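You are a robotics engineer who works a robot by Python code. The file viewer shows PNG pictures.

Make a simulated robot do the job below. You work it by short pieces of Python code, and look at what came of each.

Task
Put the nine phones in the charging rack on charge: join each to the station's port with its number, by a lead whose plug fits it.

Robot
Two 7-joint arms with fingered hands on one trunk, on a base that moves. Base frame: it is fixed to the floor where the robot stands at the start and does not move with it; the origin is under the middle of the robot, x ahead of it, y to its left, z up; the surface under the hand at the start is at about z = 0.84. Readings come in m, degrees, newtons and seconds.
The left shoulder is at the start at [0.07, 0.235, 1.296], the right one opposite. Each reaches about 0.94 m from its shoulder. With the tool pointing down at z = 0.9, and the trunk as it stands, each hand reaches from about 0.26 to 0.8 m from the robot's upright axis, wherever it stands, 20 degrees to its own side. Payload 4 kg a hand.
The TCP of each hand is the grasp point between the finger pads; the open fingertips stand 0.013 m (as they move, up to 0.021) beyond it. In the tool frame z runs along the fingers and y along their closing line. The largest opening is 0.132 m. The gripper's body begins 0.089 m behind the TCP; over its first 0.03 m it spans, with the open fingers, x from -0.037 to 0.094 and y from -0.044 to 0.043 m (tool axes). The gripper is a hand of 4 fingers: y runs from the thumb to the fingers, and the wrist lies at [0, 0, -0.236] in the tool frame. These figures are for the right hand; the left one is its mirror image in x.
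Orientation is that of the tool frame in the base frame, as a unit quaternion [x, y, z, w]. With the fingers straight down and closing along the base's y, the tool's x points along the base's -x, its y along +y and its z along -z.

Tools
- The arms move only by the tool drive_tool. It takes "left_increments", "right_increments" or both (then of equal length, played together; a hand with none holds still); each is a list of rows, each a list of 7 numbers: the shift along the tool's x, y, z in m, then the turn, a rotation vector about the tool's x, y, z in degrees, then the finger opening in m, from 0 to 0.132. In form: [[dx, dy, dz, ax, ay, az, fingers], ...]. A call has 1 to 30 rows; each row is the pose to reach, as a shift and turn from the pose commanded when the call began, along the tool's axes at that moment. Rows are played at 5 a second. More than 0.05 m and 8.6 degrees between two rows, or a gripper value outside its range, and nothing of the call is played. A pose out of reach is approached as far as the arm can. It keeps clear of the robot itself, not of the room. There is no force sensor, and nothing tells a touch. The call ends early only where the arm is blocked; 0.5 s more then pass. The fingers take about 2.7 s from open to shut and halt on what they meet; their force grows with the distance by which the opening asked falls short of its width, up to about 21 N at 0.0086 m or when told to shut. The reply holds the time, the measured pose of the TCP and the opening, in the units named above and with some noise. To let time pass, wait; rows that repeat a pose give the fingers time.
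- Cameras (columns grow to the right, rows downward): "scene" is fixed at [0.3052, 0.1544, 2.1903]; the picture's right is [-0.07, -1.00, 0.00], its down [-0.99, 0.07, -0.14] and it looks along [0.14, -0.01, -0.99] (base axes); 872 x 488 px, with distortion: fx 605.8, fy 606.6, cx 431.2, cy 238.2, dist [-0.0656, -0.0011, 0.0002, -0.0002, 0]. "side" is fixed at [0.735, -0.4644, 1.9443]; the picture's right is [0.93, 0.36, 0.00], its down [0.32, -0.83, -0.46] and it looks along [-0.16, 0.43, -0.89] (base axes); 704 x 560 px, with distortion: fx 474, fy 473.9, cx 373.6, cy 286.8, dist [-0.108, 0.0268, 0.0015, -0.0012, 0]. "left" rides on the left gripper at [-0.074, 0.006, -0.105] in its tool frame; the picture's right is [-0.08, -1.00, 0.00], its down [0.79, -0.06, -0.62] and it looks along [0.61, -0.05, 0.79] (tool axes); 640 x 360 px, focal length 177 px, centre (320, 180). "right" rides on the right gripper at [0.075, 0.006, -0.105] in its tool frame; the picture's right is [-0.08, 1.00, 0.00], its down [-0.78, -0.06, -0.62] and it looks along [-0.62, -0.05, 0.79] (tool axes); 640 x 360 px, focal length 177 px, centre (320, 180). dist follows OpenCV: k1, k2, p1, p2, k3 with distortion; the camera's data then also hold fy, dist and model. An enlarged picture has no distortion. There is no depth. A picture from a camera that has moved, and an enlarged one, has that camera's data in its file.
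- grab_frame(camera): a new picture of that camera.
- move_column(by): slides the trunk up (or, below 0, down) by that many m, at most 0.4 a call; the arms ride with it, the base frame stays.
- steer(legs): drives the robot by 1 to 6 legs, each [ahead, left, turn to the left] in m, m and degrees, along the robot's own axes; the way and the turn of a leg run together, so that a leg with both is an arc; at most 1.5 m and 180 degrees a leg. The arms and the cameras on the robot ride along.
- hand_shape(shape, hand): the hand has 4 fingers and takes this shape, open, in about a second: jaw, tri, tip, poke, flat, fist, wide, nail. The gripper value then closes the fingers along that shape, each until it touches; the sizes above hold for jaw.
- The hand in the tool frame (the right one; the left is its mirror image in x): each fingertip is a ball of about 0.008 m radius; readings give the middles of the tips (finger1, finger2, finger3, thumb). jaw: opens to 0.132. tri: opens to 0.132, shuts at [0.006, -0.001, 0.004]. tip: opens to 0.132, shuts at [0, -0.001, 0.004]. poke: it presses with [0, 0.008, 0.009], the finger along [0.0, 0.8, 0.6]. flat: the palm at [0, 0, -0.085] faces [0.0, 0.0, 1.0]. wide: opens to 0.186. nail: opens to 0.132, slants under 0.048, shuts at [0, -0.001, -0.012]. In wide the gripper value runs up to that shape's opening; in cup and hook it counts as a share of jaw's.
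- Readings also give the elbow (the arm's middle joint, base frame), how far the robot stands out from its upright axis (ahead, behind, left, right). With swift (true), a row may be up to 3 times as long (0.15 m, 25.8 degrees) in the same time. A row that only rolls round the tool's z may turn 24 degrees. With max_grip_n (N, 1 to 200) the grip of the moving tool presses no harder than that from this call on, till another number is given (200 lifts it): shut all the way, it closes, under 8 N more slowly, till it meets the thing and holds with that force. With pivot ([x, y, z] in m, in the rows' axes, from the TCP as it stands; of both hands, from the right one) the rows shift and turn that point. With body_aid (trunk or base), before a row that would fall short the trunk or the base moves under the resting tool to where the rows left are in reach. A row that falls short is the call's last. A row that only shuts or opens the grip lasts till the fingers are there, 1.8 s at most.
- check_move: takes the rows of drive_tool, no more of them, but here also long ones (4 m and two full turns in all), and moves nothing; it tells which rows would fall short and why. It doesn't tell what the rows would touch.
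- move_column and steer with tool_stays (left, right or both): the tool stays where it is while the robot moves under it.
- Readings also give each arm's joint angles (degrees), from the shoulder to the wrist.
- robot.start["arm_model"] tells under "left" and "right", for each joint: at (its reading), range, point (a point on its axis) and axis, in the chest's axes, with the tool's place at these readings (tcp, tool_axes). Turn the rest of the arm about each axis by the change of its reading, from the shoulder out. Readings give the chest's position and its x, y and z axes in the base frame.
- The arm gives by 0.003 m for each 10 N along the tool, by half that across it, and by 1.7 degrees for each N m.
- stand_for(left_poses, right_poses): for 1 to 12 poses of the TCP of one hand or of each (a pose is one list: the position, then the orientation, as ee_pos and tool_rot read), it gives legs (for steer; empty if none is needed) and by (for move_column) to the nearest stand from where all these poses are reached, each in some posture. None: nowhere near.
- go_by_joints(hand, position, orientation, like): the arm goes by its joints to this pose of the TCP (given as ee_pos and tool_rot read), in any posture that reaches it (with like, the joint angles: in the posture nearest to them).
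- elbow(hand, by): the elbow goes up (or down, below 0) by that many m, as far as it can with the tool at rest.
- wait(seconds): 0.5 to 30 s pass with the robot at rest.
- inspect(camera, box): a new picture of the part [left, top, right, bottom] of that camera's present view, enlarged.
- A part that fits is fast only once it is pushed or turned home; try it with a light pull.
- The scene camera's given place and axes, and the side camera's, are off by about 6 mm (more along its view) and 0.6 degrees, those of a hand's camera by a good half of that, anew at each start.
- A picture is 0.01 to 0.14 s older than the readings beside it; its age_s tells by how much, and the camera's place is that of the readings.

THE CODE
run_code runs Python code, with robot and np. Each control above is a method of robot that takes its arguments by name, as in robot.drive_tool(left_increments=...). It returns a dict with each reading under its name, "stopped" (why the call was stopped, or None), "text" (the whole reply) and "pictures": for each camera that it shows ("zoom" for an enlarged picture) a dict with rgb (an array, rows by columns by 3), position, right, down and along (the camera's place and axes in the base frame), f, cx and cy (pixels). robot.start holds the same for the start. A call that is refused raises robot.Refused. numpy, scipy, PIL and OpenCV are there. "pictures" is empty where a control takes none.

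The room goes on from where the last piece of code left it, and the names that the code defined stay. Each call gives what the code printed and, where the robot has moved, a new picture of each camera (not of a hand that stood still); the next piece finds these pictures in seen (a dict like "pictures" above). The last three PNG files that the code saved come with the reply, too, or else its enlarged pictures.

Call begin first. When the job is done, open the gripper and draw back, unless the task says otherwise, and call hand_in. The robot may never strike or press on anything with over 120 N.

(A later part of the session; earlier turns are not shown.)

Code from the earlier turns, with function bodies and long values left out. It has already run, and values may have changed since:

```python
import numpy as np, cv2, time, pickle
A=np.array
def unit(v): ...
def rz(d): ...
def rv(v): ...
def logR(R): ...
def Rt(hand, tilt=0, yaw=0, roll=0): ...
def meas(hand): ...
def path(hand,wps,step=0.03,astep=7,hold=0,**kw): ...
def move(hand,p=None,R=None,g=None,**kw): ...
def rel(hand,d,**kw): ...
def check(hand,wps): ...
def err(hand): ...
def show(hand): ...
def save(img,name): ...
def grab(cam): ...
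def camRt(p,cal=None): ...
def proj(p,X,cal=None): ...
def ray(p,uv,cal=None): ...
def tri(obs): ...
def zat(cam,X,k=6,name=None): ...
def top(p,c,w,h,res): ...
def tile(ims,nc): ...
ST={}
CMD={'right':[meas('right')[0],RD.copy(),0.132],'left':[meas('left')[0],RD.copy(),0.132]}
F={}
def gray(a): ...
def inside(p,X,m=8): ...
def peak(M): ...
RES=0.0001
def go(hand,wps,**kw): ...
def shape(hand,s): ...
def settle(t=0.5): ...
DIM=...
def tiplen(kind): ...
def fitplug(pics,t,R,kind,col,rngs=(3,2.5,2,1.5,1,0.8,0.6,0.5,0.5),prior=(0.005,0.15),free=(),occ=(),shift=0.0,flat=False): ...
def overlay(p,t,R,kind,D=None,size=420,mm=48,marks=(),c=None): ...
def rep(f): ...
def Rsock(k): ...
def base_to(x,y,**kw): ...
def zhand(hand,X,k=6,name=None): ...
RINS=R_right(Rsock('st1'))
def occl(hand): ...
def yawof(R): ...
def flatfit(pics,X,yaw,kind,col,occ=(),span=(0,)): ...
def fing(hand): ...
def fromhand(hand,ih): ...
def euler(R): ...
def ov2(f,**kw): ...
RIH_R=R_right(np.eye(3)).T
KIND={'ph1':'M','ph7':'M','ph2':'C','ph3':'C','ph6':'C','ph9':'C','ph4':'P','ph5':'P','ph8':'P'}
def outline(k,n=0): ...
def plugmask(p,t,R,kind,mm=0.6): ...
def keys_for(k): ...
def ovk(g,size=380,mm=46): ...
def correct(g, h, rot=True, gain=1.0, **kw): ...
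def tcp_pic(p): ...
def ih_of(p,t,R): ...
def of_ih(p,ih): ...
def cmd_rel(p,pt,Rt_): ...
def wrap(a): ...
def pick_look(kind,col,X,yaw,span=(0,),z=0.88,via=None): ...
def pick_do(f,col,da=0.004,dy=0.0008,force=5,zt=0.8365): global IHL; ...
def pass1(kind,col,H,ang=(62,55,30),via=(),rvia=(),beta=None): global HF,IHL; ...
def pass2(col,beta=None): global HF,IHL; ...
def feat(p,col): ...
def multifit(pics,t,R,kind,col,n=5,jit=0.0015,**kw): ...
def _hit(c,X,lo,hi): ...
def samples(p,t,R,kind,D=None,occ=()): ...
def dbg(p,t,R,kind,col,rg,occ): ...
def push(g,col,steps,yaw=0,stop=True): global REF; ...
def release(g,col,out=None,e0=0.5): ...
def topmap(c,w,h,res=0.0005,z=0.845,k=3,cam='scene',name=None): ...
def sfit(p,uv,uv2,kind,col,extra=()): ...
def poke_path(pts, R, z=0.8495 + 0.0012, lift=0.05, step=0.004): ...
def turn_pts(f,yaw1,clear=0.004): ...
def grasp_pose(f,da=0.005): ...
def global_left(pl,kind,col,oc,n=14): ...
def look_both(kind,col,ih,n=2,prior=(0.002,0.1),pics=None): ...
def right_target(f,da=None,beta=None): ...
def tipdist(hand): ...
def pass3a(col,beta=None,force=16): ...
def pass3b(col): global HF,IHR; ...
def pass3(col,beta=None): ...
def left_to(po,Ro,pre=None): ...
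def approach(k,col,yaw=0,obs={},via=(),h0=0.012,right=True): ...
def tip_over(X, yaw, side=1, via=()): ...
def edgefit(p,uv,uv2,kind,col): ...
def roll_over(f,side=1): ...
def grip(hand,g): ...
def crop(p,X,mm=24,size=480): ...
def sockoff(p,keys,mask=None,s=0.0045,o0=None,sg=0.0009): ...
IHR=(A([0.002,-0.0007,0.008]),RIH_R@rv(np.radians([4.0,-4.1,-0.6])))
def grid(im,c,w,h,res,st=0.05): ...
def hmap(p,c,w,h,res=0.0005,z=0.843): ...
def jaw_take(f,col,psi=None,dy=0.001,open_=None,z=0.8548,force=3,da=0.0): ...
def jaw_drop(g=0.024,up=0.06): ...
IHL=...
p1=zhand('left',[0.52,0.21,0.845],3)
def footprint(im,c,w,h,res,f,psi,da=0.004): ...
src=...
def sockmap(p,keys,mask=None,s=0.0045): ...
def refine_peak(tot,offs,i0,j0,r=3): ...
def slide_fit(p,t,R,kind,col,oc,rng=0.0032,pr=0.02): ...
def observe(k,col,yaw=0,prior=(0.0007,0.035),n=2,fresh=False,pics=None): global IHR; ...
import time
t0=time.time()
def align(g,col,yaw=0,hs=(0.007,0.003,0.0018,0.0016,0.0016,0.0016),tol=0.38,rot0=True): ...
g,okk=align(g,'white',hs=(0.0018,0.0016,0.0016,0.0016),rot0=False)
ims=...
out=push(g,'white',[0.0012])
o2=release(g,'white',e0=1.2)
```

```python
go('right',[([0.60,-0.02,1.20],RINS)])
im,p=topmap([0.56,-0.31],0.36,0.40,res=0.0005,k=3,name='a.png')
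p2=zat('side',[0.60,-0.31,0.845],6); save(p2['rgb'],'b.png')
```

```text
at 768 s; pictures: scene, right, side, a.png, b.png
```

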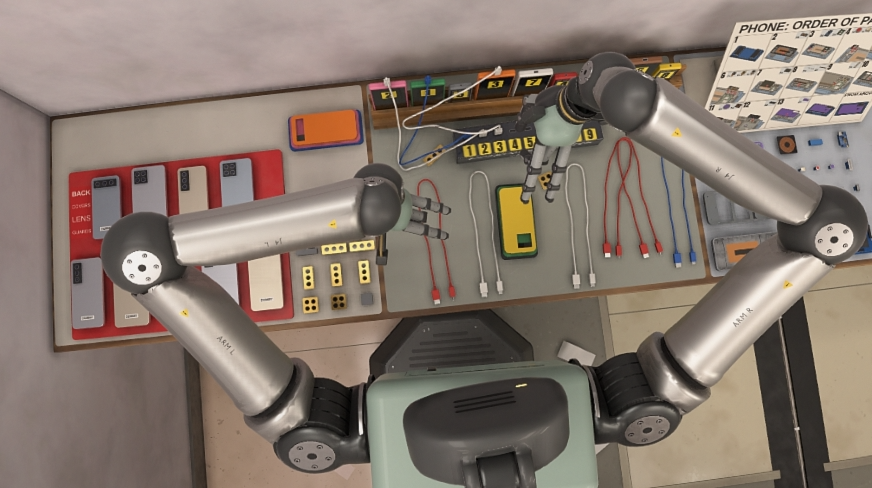

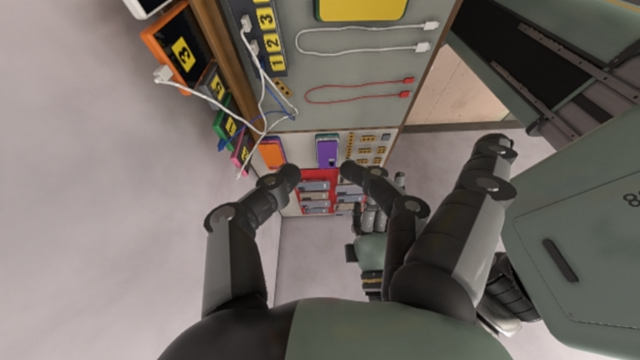

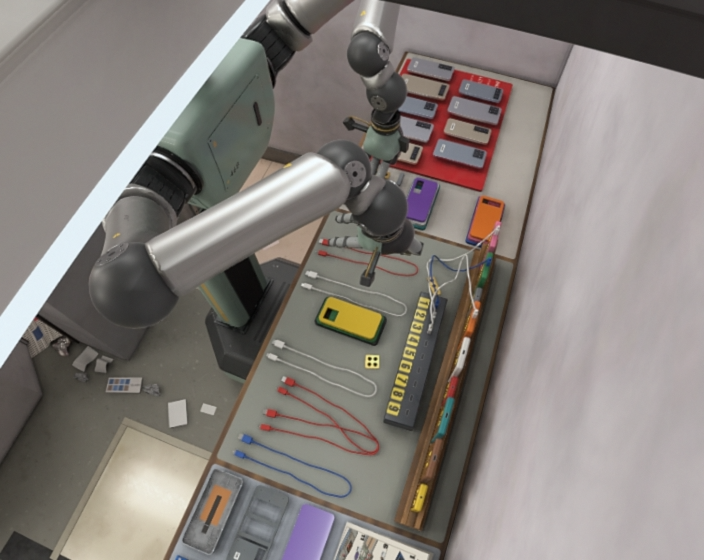

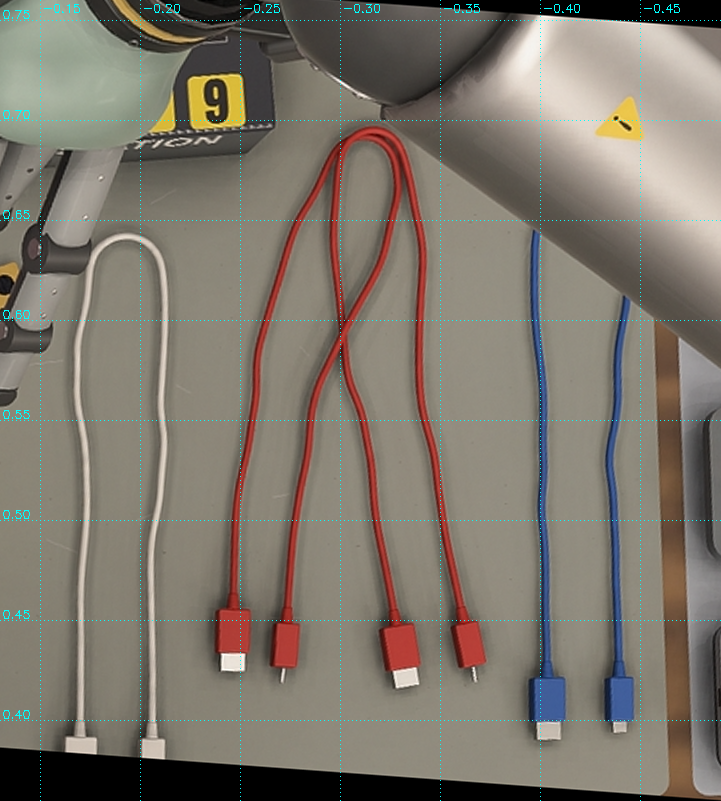

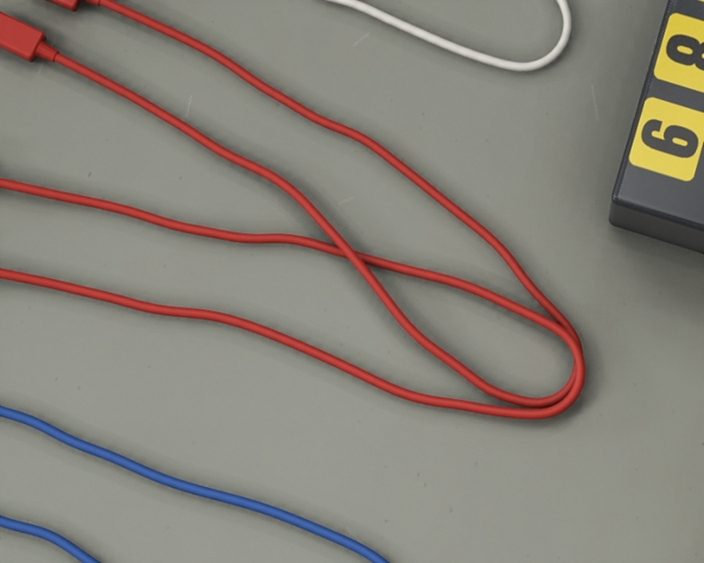

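```python
go('right',[([0.60,-0.12,1.22],RINS)])
go('left',[([0.52,0.16,1.12],Rt('left',0,0))])
base_to(0.08,-0.24)
print(meas('left')[0],meas('right')[0]); show('left'); show('right')
go('right',[([0.52,-0.60,1.22],RINS)])
go('left',[([0.66,-0.28,1.04],Rt('left',0,0)),([0.665,-0.31,0.97],Rt('left',0,0))])
p1=zhand('left',[0.68,-0.312,0.845],6); p2=zhand('left',[0.60,-0.30,0.845],5); save(tile([p1['rgb'],p2['rgb']],1),'a.png')
```

```text
base [ 0.0813 -0.2348 -0.2   ] [0.567, 0.287, 0.406, 0.553]
[ 0.5046 -0.176   1.1196] [ 0.5806 -0.4564  1.2214]
left pos [0.5046, -0.176, 1.1196] err [0. 0. 0.] [0. 0. 0.] gap 0.0595 q [133.3, 20.0, -107.3, 120.2, -68.6, 33.3, 99.8] elb [0.4096, 0.0911, 1.4993]
right pos [0.5806, -0.4564, 1.2214] err [0. 0. 0.] [0. 0. 0.] gap 0.0286 q [146.2, 49.1, -123.9, 104.4, -74.2, 49.1, -37.1] elb [0.3021, -0.7162, 1.4675]
right right hand would fall short: row 1 (row 1: joint 3, 5 at its end (1 is at the shoulder); short by 0.007 m and 0.0 degrees; another posture of the arm reaches the last pose; with body_aid the robot looks for a place from which the rows are in reach)
Traceback (most recent call last):
  File "code131", line 5, in <module>
    go('right',[([0.52,-0.60,1.22],RINS)])
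    ~~^^^^^^^^^^^^^^^^^^^^^^^^^^^^^^^^^^^^
RuntimeError: out of reach
at 774 s; pictures: scene, right, left, side
```

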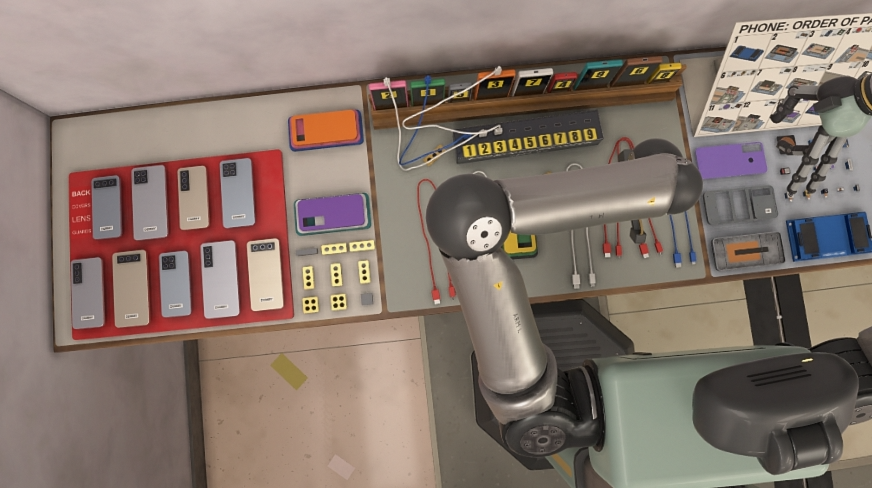

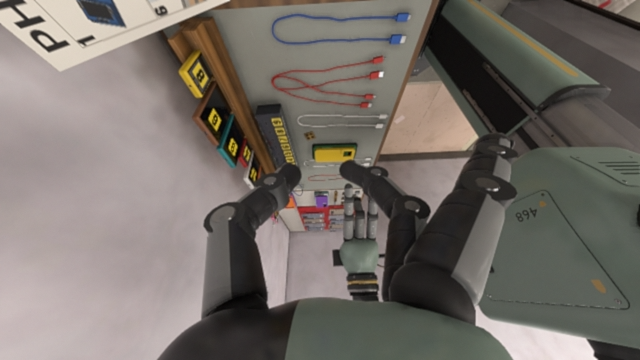

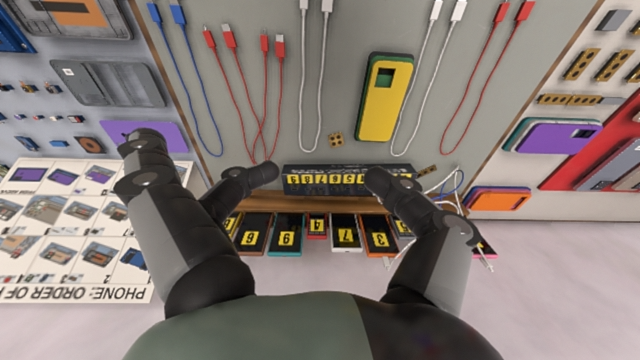

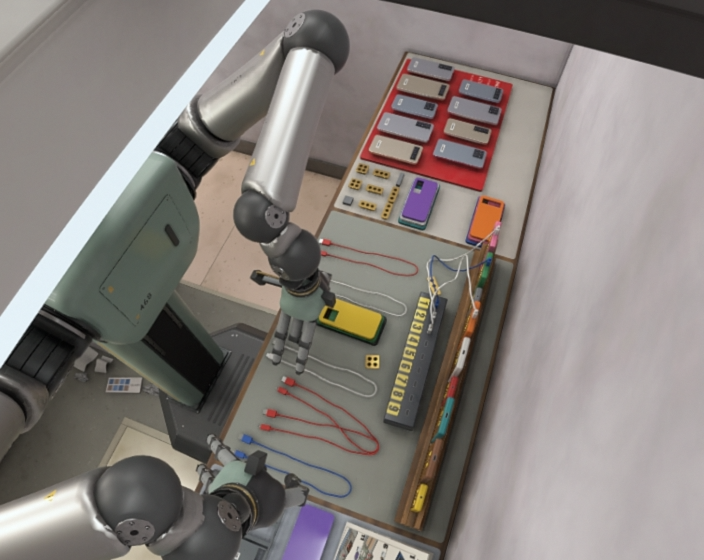

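```python
go('right',[([0.59,-0.54,1.20],RINS)])
go('left',[([0.64,-0.28,1.04],Rt('left',0,0)),([0.69,-0.31,0.97],Rt('left',0,0))])
p1=zhand('left',[0.675,-0.312,0.845],6); p2=zhand('left',[0.60,-0.30,0.845],5); save(tile([p1['rgb'],p2['rgb']],1),'a.png')
```

```text
at 779 s; pictures: scene, right, left, side, a.png
```

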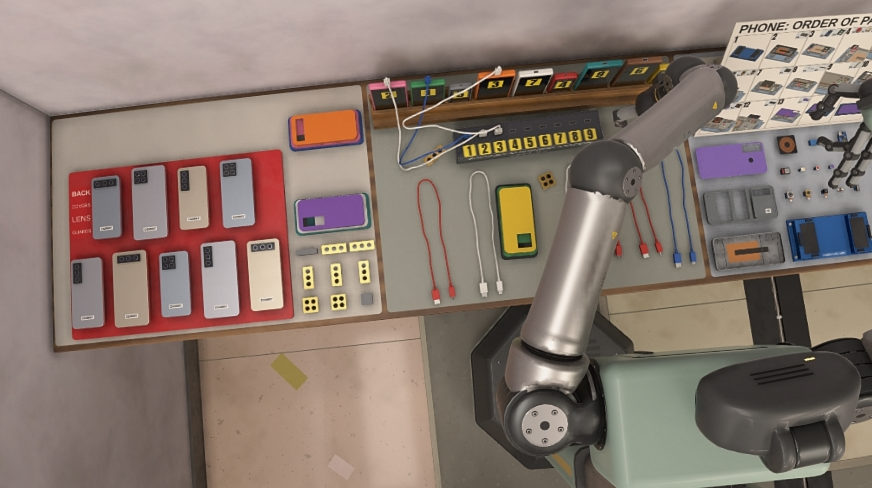

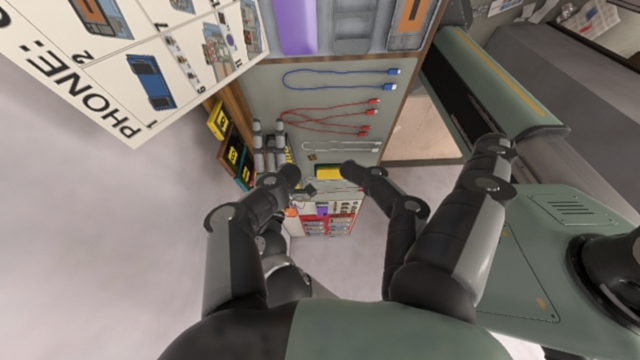

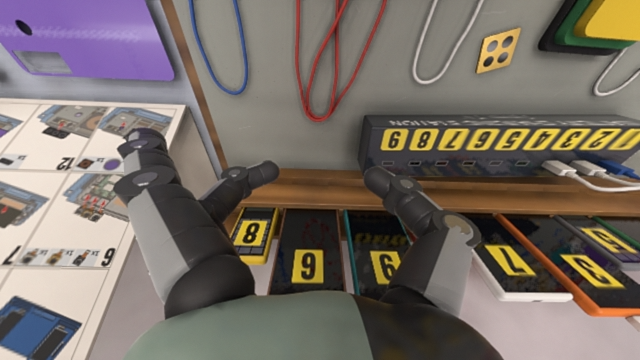

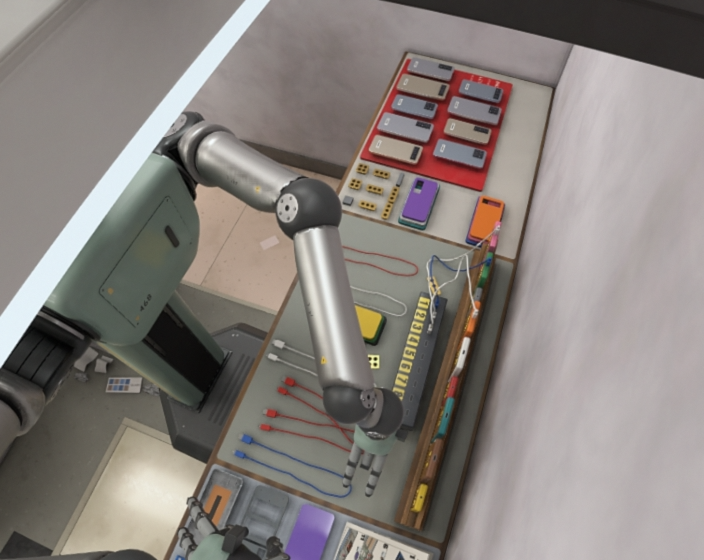

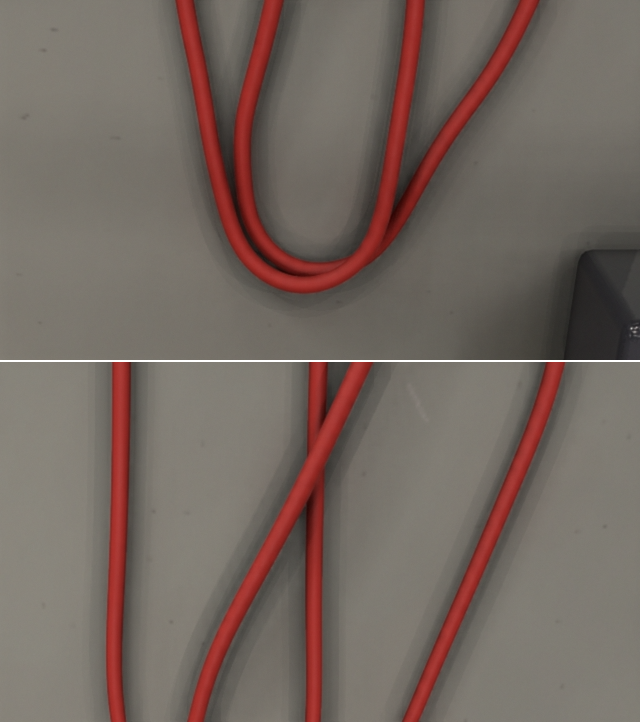

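```python
go('left',[([0.55,-0.28,1.02],Rt('left',0,0)),([0.45,-0.285,0.97],Rt('left',0,0))])
p1=zhand('left',[0.435,-0.30,0.845],2.2)
fP2=flatfit([p1],[0.437,-0.272],178,'P','red'); print(fP2['t'],yawof(fP2['R']),rep(fP2))
fA2=flatfit([p1],[0.444,-0.246],180,'A','red'); print(fA2['t'],yawof(fA2['R']),rep(fA2))
shape('left','jaw'); grip('left',0.018)
f=fP2; Rg=Rt('left',0,wrap(yawof(f['R'])-180))
go('left',[(np.r_[f['t'][:2],0.885],Rg)],step=0.015)
pl=zhand('left',f['t'],4); f2=flatfit([pl],f['t'],yawof(f['R']),'P','red',occ=occl('left')); print(f2['t'],yawof(f2['R']),rep(f2)); print(ST['r']['left_fingertips'])
save(tile([p1['rgb'],overlay(pl,f2['t'],f2['R'],'P',size=360,mm=80)],2),'a.png')
```

```text
[ 0.4382 -0.2718  0.845 ] 175.64820447871813 good 90/114 rms 0.12 sd [0.13 0.08 0.3  0.17 0.17 0.42]
[ 0.4451 -0.2458  0.845 ] 178.62493874651923 good 58/129 rms 0.10 sd [0.19 0.1  0.3  0.17 0.17 0.41]
[ 0.4378 -0.2726  0.8436] 176.30385462721108 good 95/105 rms 0.13 sd [0.13 0.04 0.27 0.17 0.17 0.18]
[[-0.0227, 0.0175, 0.0052], [0.0, 0.0172, 0.0051], [0.0235, 0.0166, 0.0053], [0.0004, -0.0182, 0.0029]]
at 788 s; pictures: scene, left, side, a.png
```

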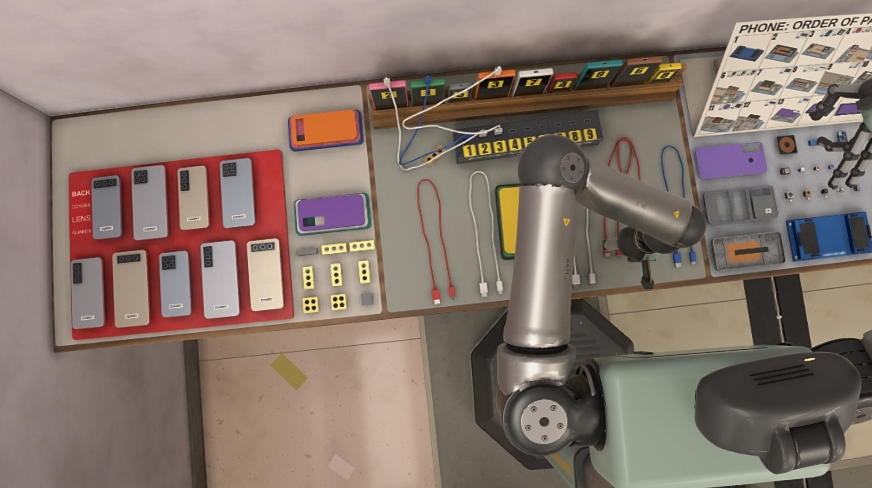

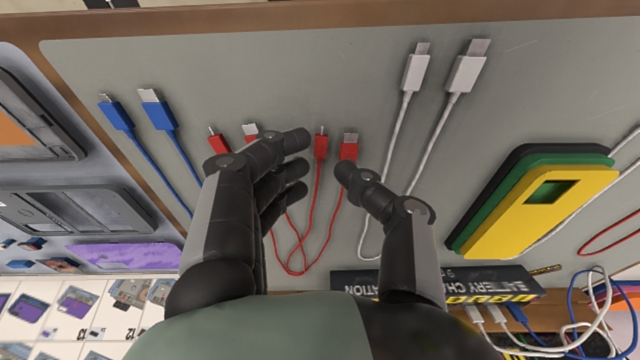

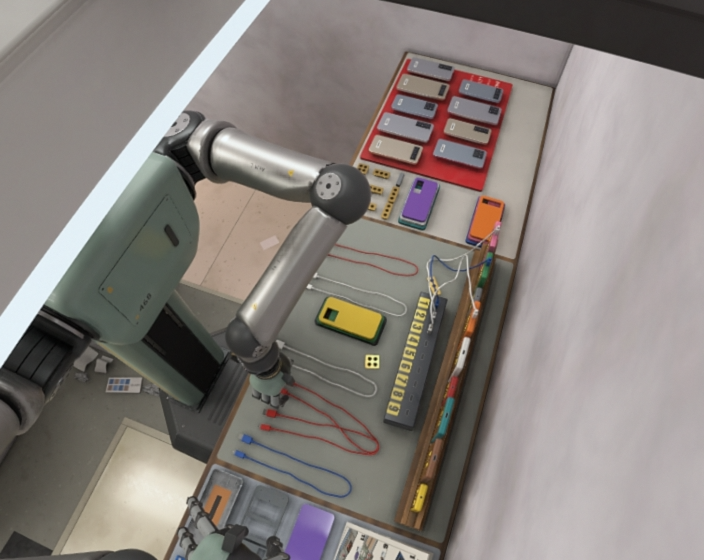

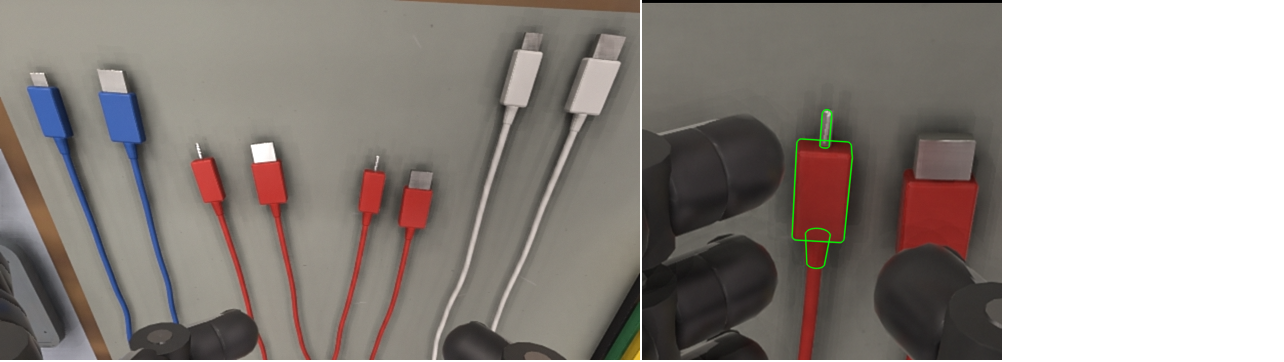

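```python
print(check('left',[([0.38,-0.273,0.855],Rg),([0.38,-0.273,0.836],Rg)]))
pc,_=cmd_rel(pl,f2['t']+Rg[:,1]*0.004+f2['R'][:,0]*0.005,Rg)
path('left',[([pc[0],pc[1],0.866],Rg),([pc[0],pc[1],0.8548],Rg)],step=0.005); print(fing('left'),err('left')[0])
move('left',g=0.0,hold=3,max_grip_n=3); print(ST['r']['left_fingertips'])
go('left',[([0.41,-0.277,0.855],Rg),([0.376,-0.275,0.855],Rt('left',0,0))],step=0.006)
jaw_drop(0.022,0.05); go('left',[([0.41,-0.285,0.95],Rt('left',0,0))])
pf=grab('left'); save(hmap(pf,[0.42,-0.31],0.32,0.18,res=0.0004),'a.png')
```

```text
every row is in reach
left fingertips at the last pose, as now bent (base frame): [[0.355, -0.287, 0.83], [0.378, -0.289, 0.83], [0.401, -0.291, 0.83], [0.381, -0.254, 0.832]]
pos [0.4319, -0.2753, 0.8543] f2 [0.0, 0.0172, 0.0051] th [0.0004, -0.0182, 0.0029] gap 0.0189 [-1.5  0.7 -0.5]
[[-0.0232, 0.0062, 0.0038], [0.0002, 0.012, 0.0054], [0.0223, 0.0059, 0.0051], [-0.0003, -0.0154, 0.0028]]
at 799 s; pictures: scene, left, side, a.png
```

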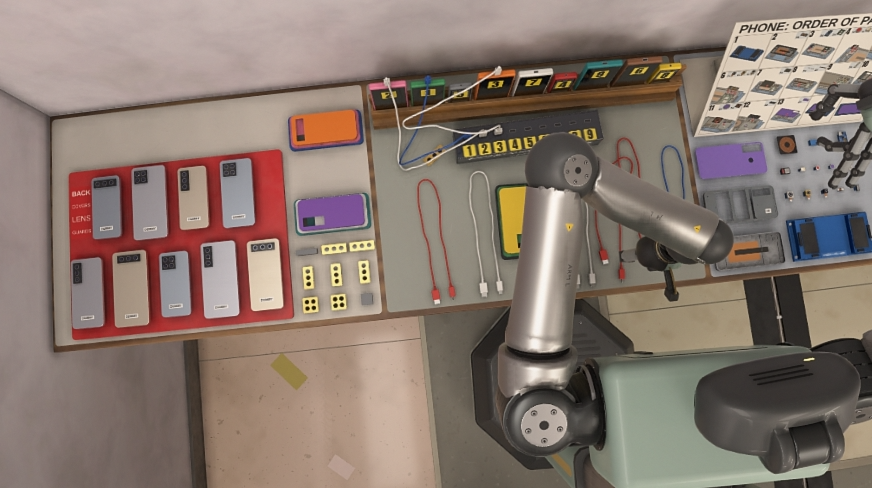

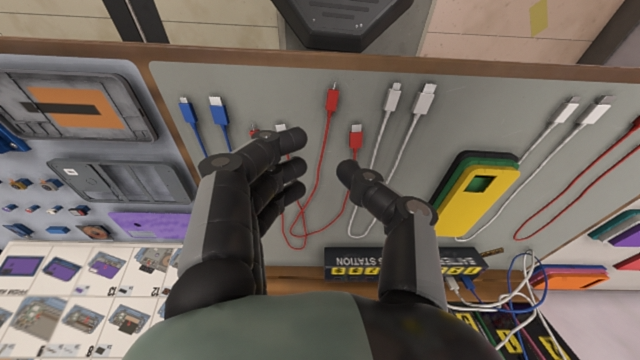

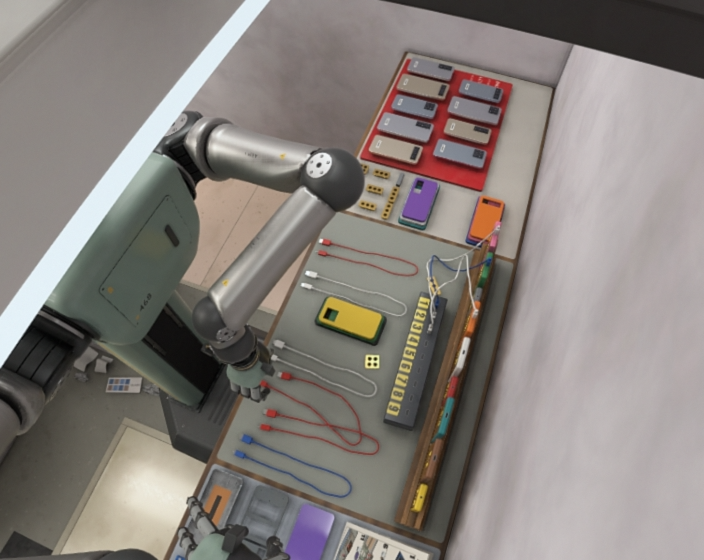

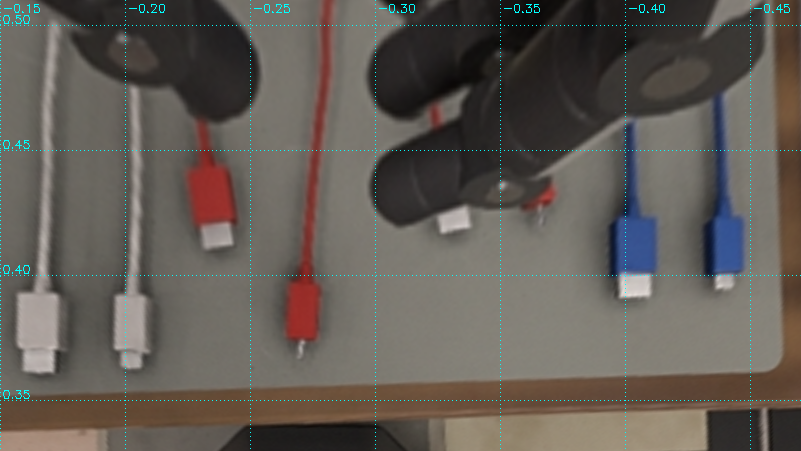

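```python
rel('left',[0,0,0.02]); shape('left','nail'); grip('left',0.022)
f=pick_look('P','red',[0.386,-0.271],177)
ims=pick_do(f,'red',zt=0.836); save(tile(ims,2),'b.png')
if IHL[0][2]<-0.004:
    go('left',[([0.39,-0.275,0.875],None),([0.425,-0.315,0.875],Rt('left',0,6)),([0.452,-0.343,0.872],Rt('left',0,10)),([0.452,-0.343,0.853],None)],step=0.01)
    pl=zhand('left',[0.46,-0.342,0.845],3); save(pl['rgb'],'a.png')
```

```text
plug [ 0.3864 -0.2729  0.8443] 176.8 good 98/103 rms 0.10 sd [0.13 0.03 0.25 0.17 0.17 0.17]
fine [-1.257 -0.014] good 86/100 rms 0.10 sd [0.15 0.04 0.24 0.17 0.17 0.22] zerr 0.1
pos [0.3817, -0.2732, 0.8364] f2 [0.0, 0.0193, -0.0107] th [0.0, -0.0205, -0.0131] gap 0.0226
pos [0.3818, -0.2741, 0.8524] f2 [-0.0003, 0.0106, -0.0118] th [-0.0002, -0.0143, -0.0133] gap 0.0081
in hand [ 6.3795 -2.4548 -3.2385] [ 2.9  6.3 -1.4] good 60/71 rms 0.08 sd [0.54 0.05 0.74 1.21 1.39 0.32]
at 810 s; pictures: scene, left, side, b.png
```

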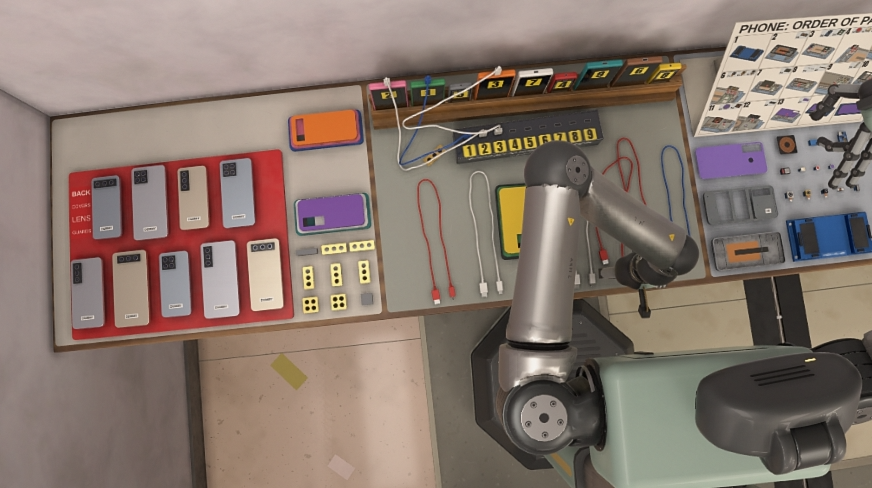

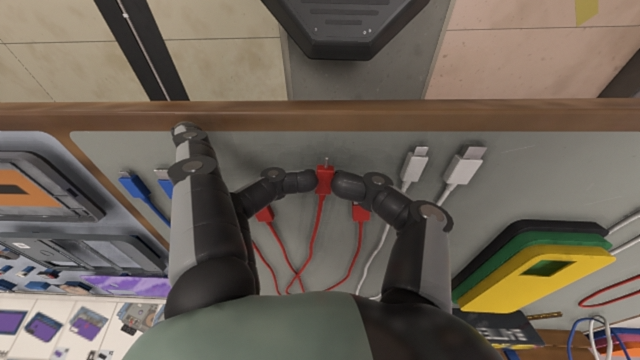

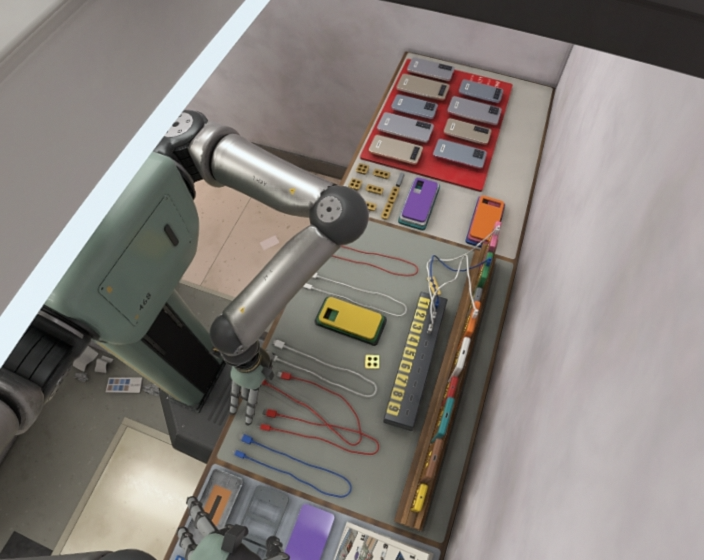

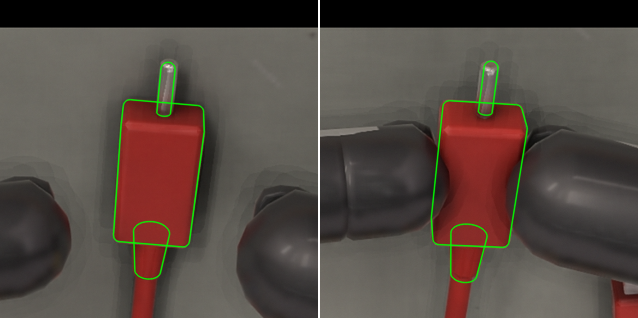

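```python
go('left',[([0.39,-0.275,0.875],None),([0.425,-0.315,0.875],Rt('left',0,6)),([0.452,-0.343,0.872],Rt('left',0,10)),([0.452,-0.343,0.853],None)],step=0.01)
pl=zhand('left',[0.46,-0.342,0.845],3); save(pl['rgb'],'a.png'); print(fing('left'))
```

```text
pos [0.4517, -0.3403, 0.8523] f2 [-0.0003, 0.0106, -0.0118] th [-0.0002, -0.0143, -0.0133] gap 0.0081
at 814 s; pictures: scene, left, side, a.png
```

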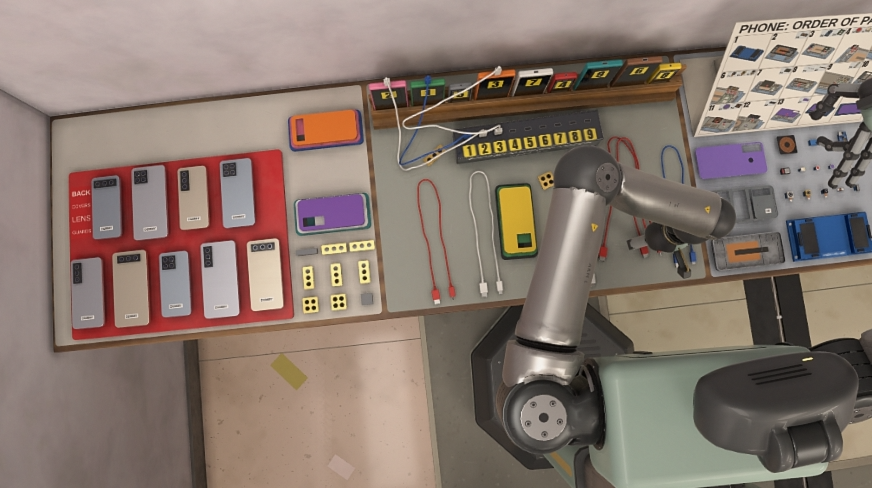

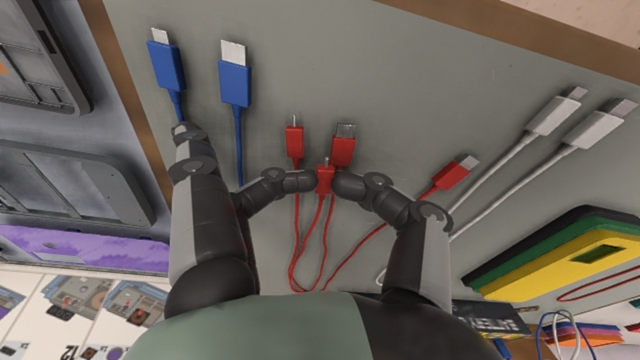

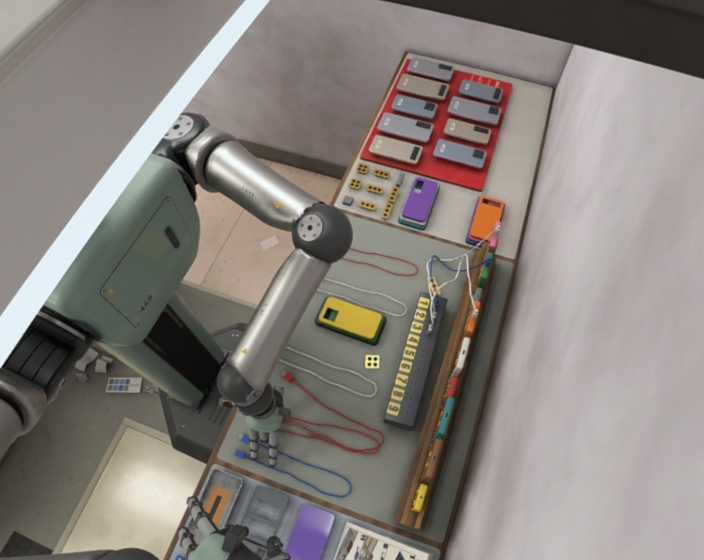

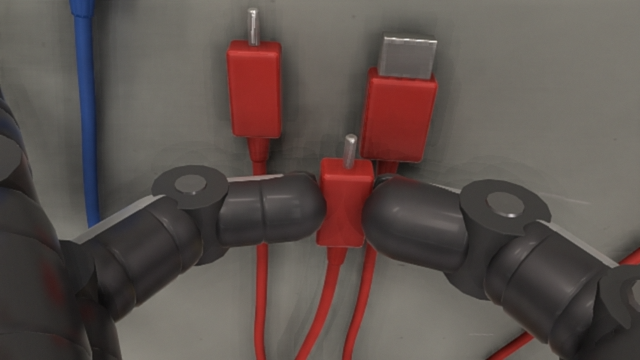

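```python
go('left',[([0.455,-0.346,0.8435],None)],step=0.005); move('left',g=0.022,hold=2); rel('left',[0,0,0.03],step=0.01)
go('left',[([0.52,-0.31,1.0],Rt('left',0,0))]); grip('left',0.09)
pf=grab('left'); save(hmap(pf,[0.54,-0.31],0.32,0.38,res=0.0005),'a.png')
p=zat('side',[0.56,-0.31,0.845],4); save(p['rgb'],'b.png')
```

```text
at 821 s; pictures: scene, left, side, a.png, b.png
```

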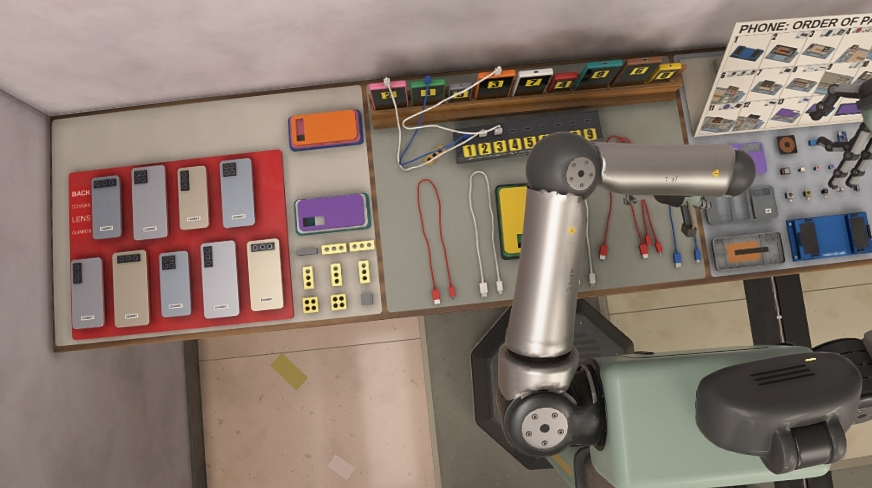

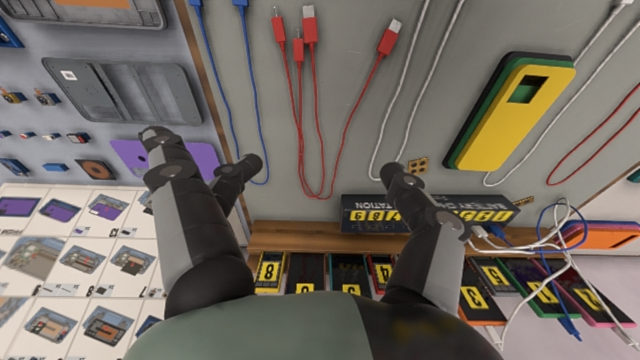

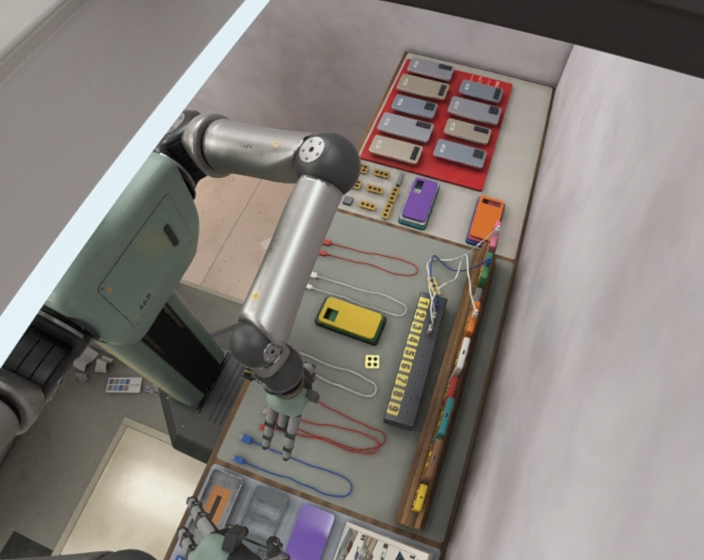

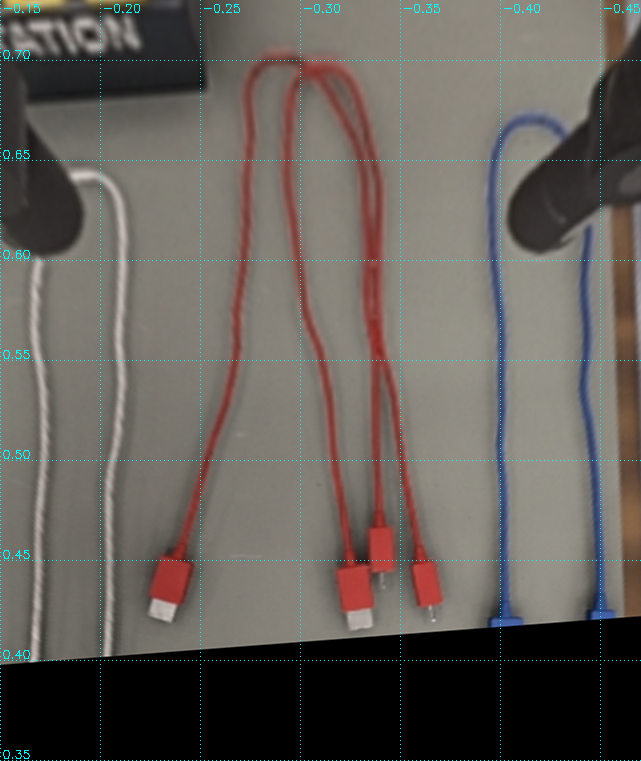

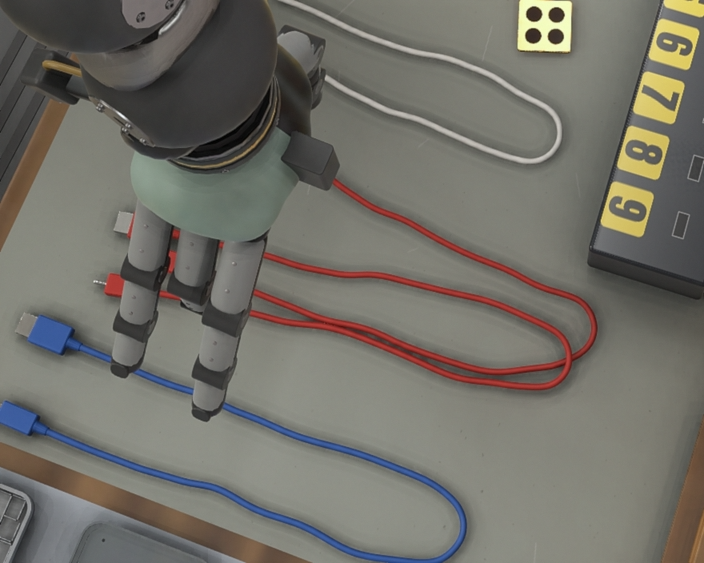

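```python
def poke_drag(f,col,pts,da=0.003,press=0.0011,psi=0):
    kind=f['kind']; Rg=Rt('left',0,psi); top_=0.841+DIM[kind]['T']/1000
    if ST['r']['left_shape']!='poke': shape('left','poke')
    c=f['t']+f['R'][:,0]*da-Rg[:,1]*0.0005; c[2]=top_+0.0117
    go('left',[(np.r_[c[:2],max(0.92,min(0.97,CMD['left'][0][2]))],Rg),(np.r_[c[:2],0.89],Rg)],step=0.02)
    pl=zhand('left',f['t'],4); f2=flatfit([pl],f['t'],yawof(f['R']),kind,col); print(f2['t'],yawof(f2['R']),rep(f2))
    if f2['good']>0.5*f2['n']: c[:2]=(f2['t']+f2['R'][:,0]*da-Rg[:,1]*0.0005)[:2]
    pc,_=cmd_rel(pl,c,Rg)
    go('left',[(np.r_[pc[:2],c[2]+0.004],Rg)],step=0.012,hold=2); e=err('left')[0][2]/1000*0.6
    z=c[2]-press-e; path('left',[(np.r_[pc[:2],z],Rg)],step=0.002); print(fing('left'),err('left')[0])
    go('left',[([p[0],p[1],z],Rg) for p in pts],step=0.005); print(fing('left'),err('left')[0])
    rel('left',[0,0,0.008],step=0.004); rel('left',[0,0,0.05])
go('left',[([0.45,-0.325,0.97],Rt('left',0,0))])
p1=zhand('left',[0.435,-0.33,0.845],3); fA3=flatfit([p1],[0.436,-0.328],190,'A','red'); print(fA3['t'],yawof(fA3['R']),rep(fA3))
poke_drag(fA3,'red',[(0.41,-0.31),(0.378,-0.285)])
pf=grab('left'); save(hmap(pf,[0.42,-0.31],0.32,0.18,res=0.0004),'a.png')
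```

```text
[ 0.4364 -0.3295  0.845 ] -171.12779012468454 good 116/129 rms 0.10 sd [0.09 0.05 0.29 0.17 0.17 0.25]
[ 0.4358 -0.3275  0.8447] -171.02589661810717 good 86/123 rms 0.08 sd [0.15 0.04 0.25 0.17 0.17 0.18]
pos [0.4329, -0.3301, 0.861] f2 [0.0005, 0.0108, -0.033] th [0.0004, 0.0007, 0.0033] gap 0.0 [-1.1 -0.2  1.4]
pos [0.3766, -0.2836, 0.86] f2 [0.0005, 0.0108, -0.033] th [-0.0004, 0.0, 0.0042] gap 0.0 [-1.4  1.4  0.4]
at 832 s; pictures: scene, left, side, a.png
```

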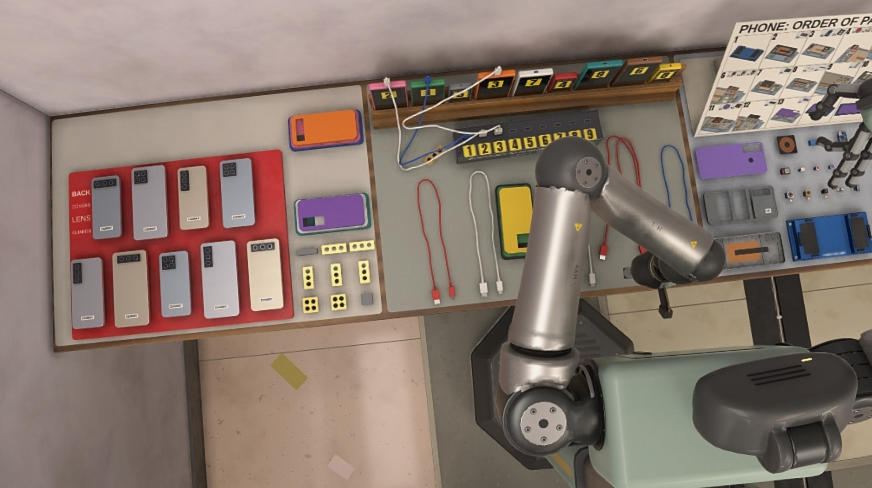

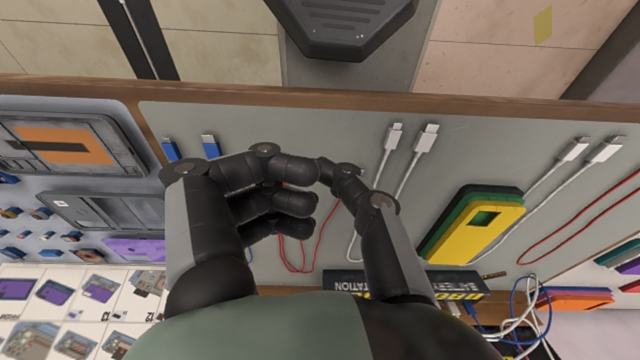

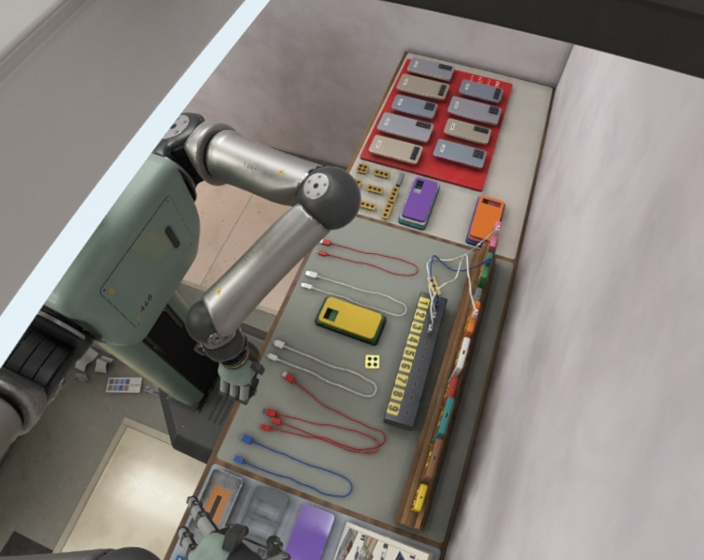

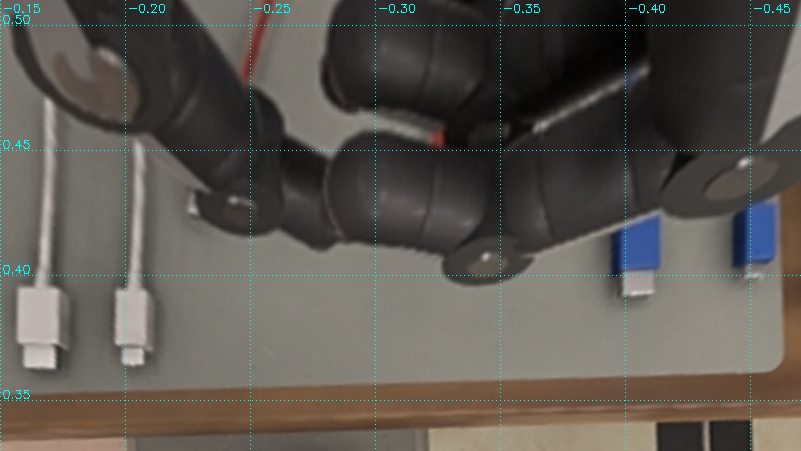

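```python
poke_drag(fA3,'red',[(0.41,-0.31),(0.378,-0.285)],press=0.0032)
go('left',[([0.43,-0.29,0.96],Rt('left',0,0))])
pf=grab('left'); save(hmap(pf,[0.42,-0.31],0.32,0.18,res=0.0004),'a.png')
```

```text
[ 0.4365 -0.3271  0.8442] -170.70452069397217 good 89/125 rms 0.08 sd [0.14 0.04 0.24 0.17 0.17 0.18]
pos [0.4325, -0.3286, 0.8604] f2 [0.0005, 0.0108, -0.033] th [-0.0009, 0.0017, 0.0013] gap 0.0 [-0.5  1.3  2.5]
pos [0.3774, -0.2829, 0.8574] f2 [0.0005, 0.0108, -0.033] th [0.0002, -0.0003, 0.0033] gap 0.0 [-0.6  2.1 -0.5]
at 844 s; pictures: scene, left, side, a.png
```

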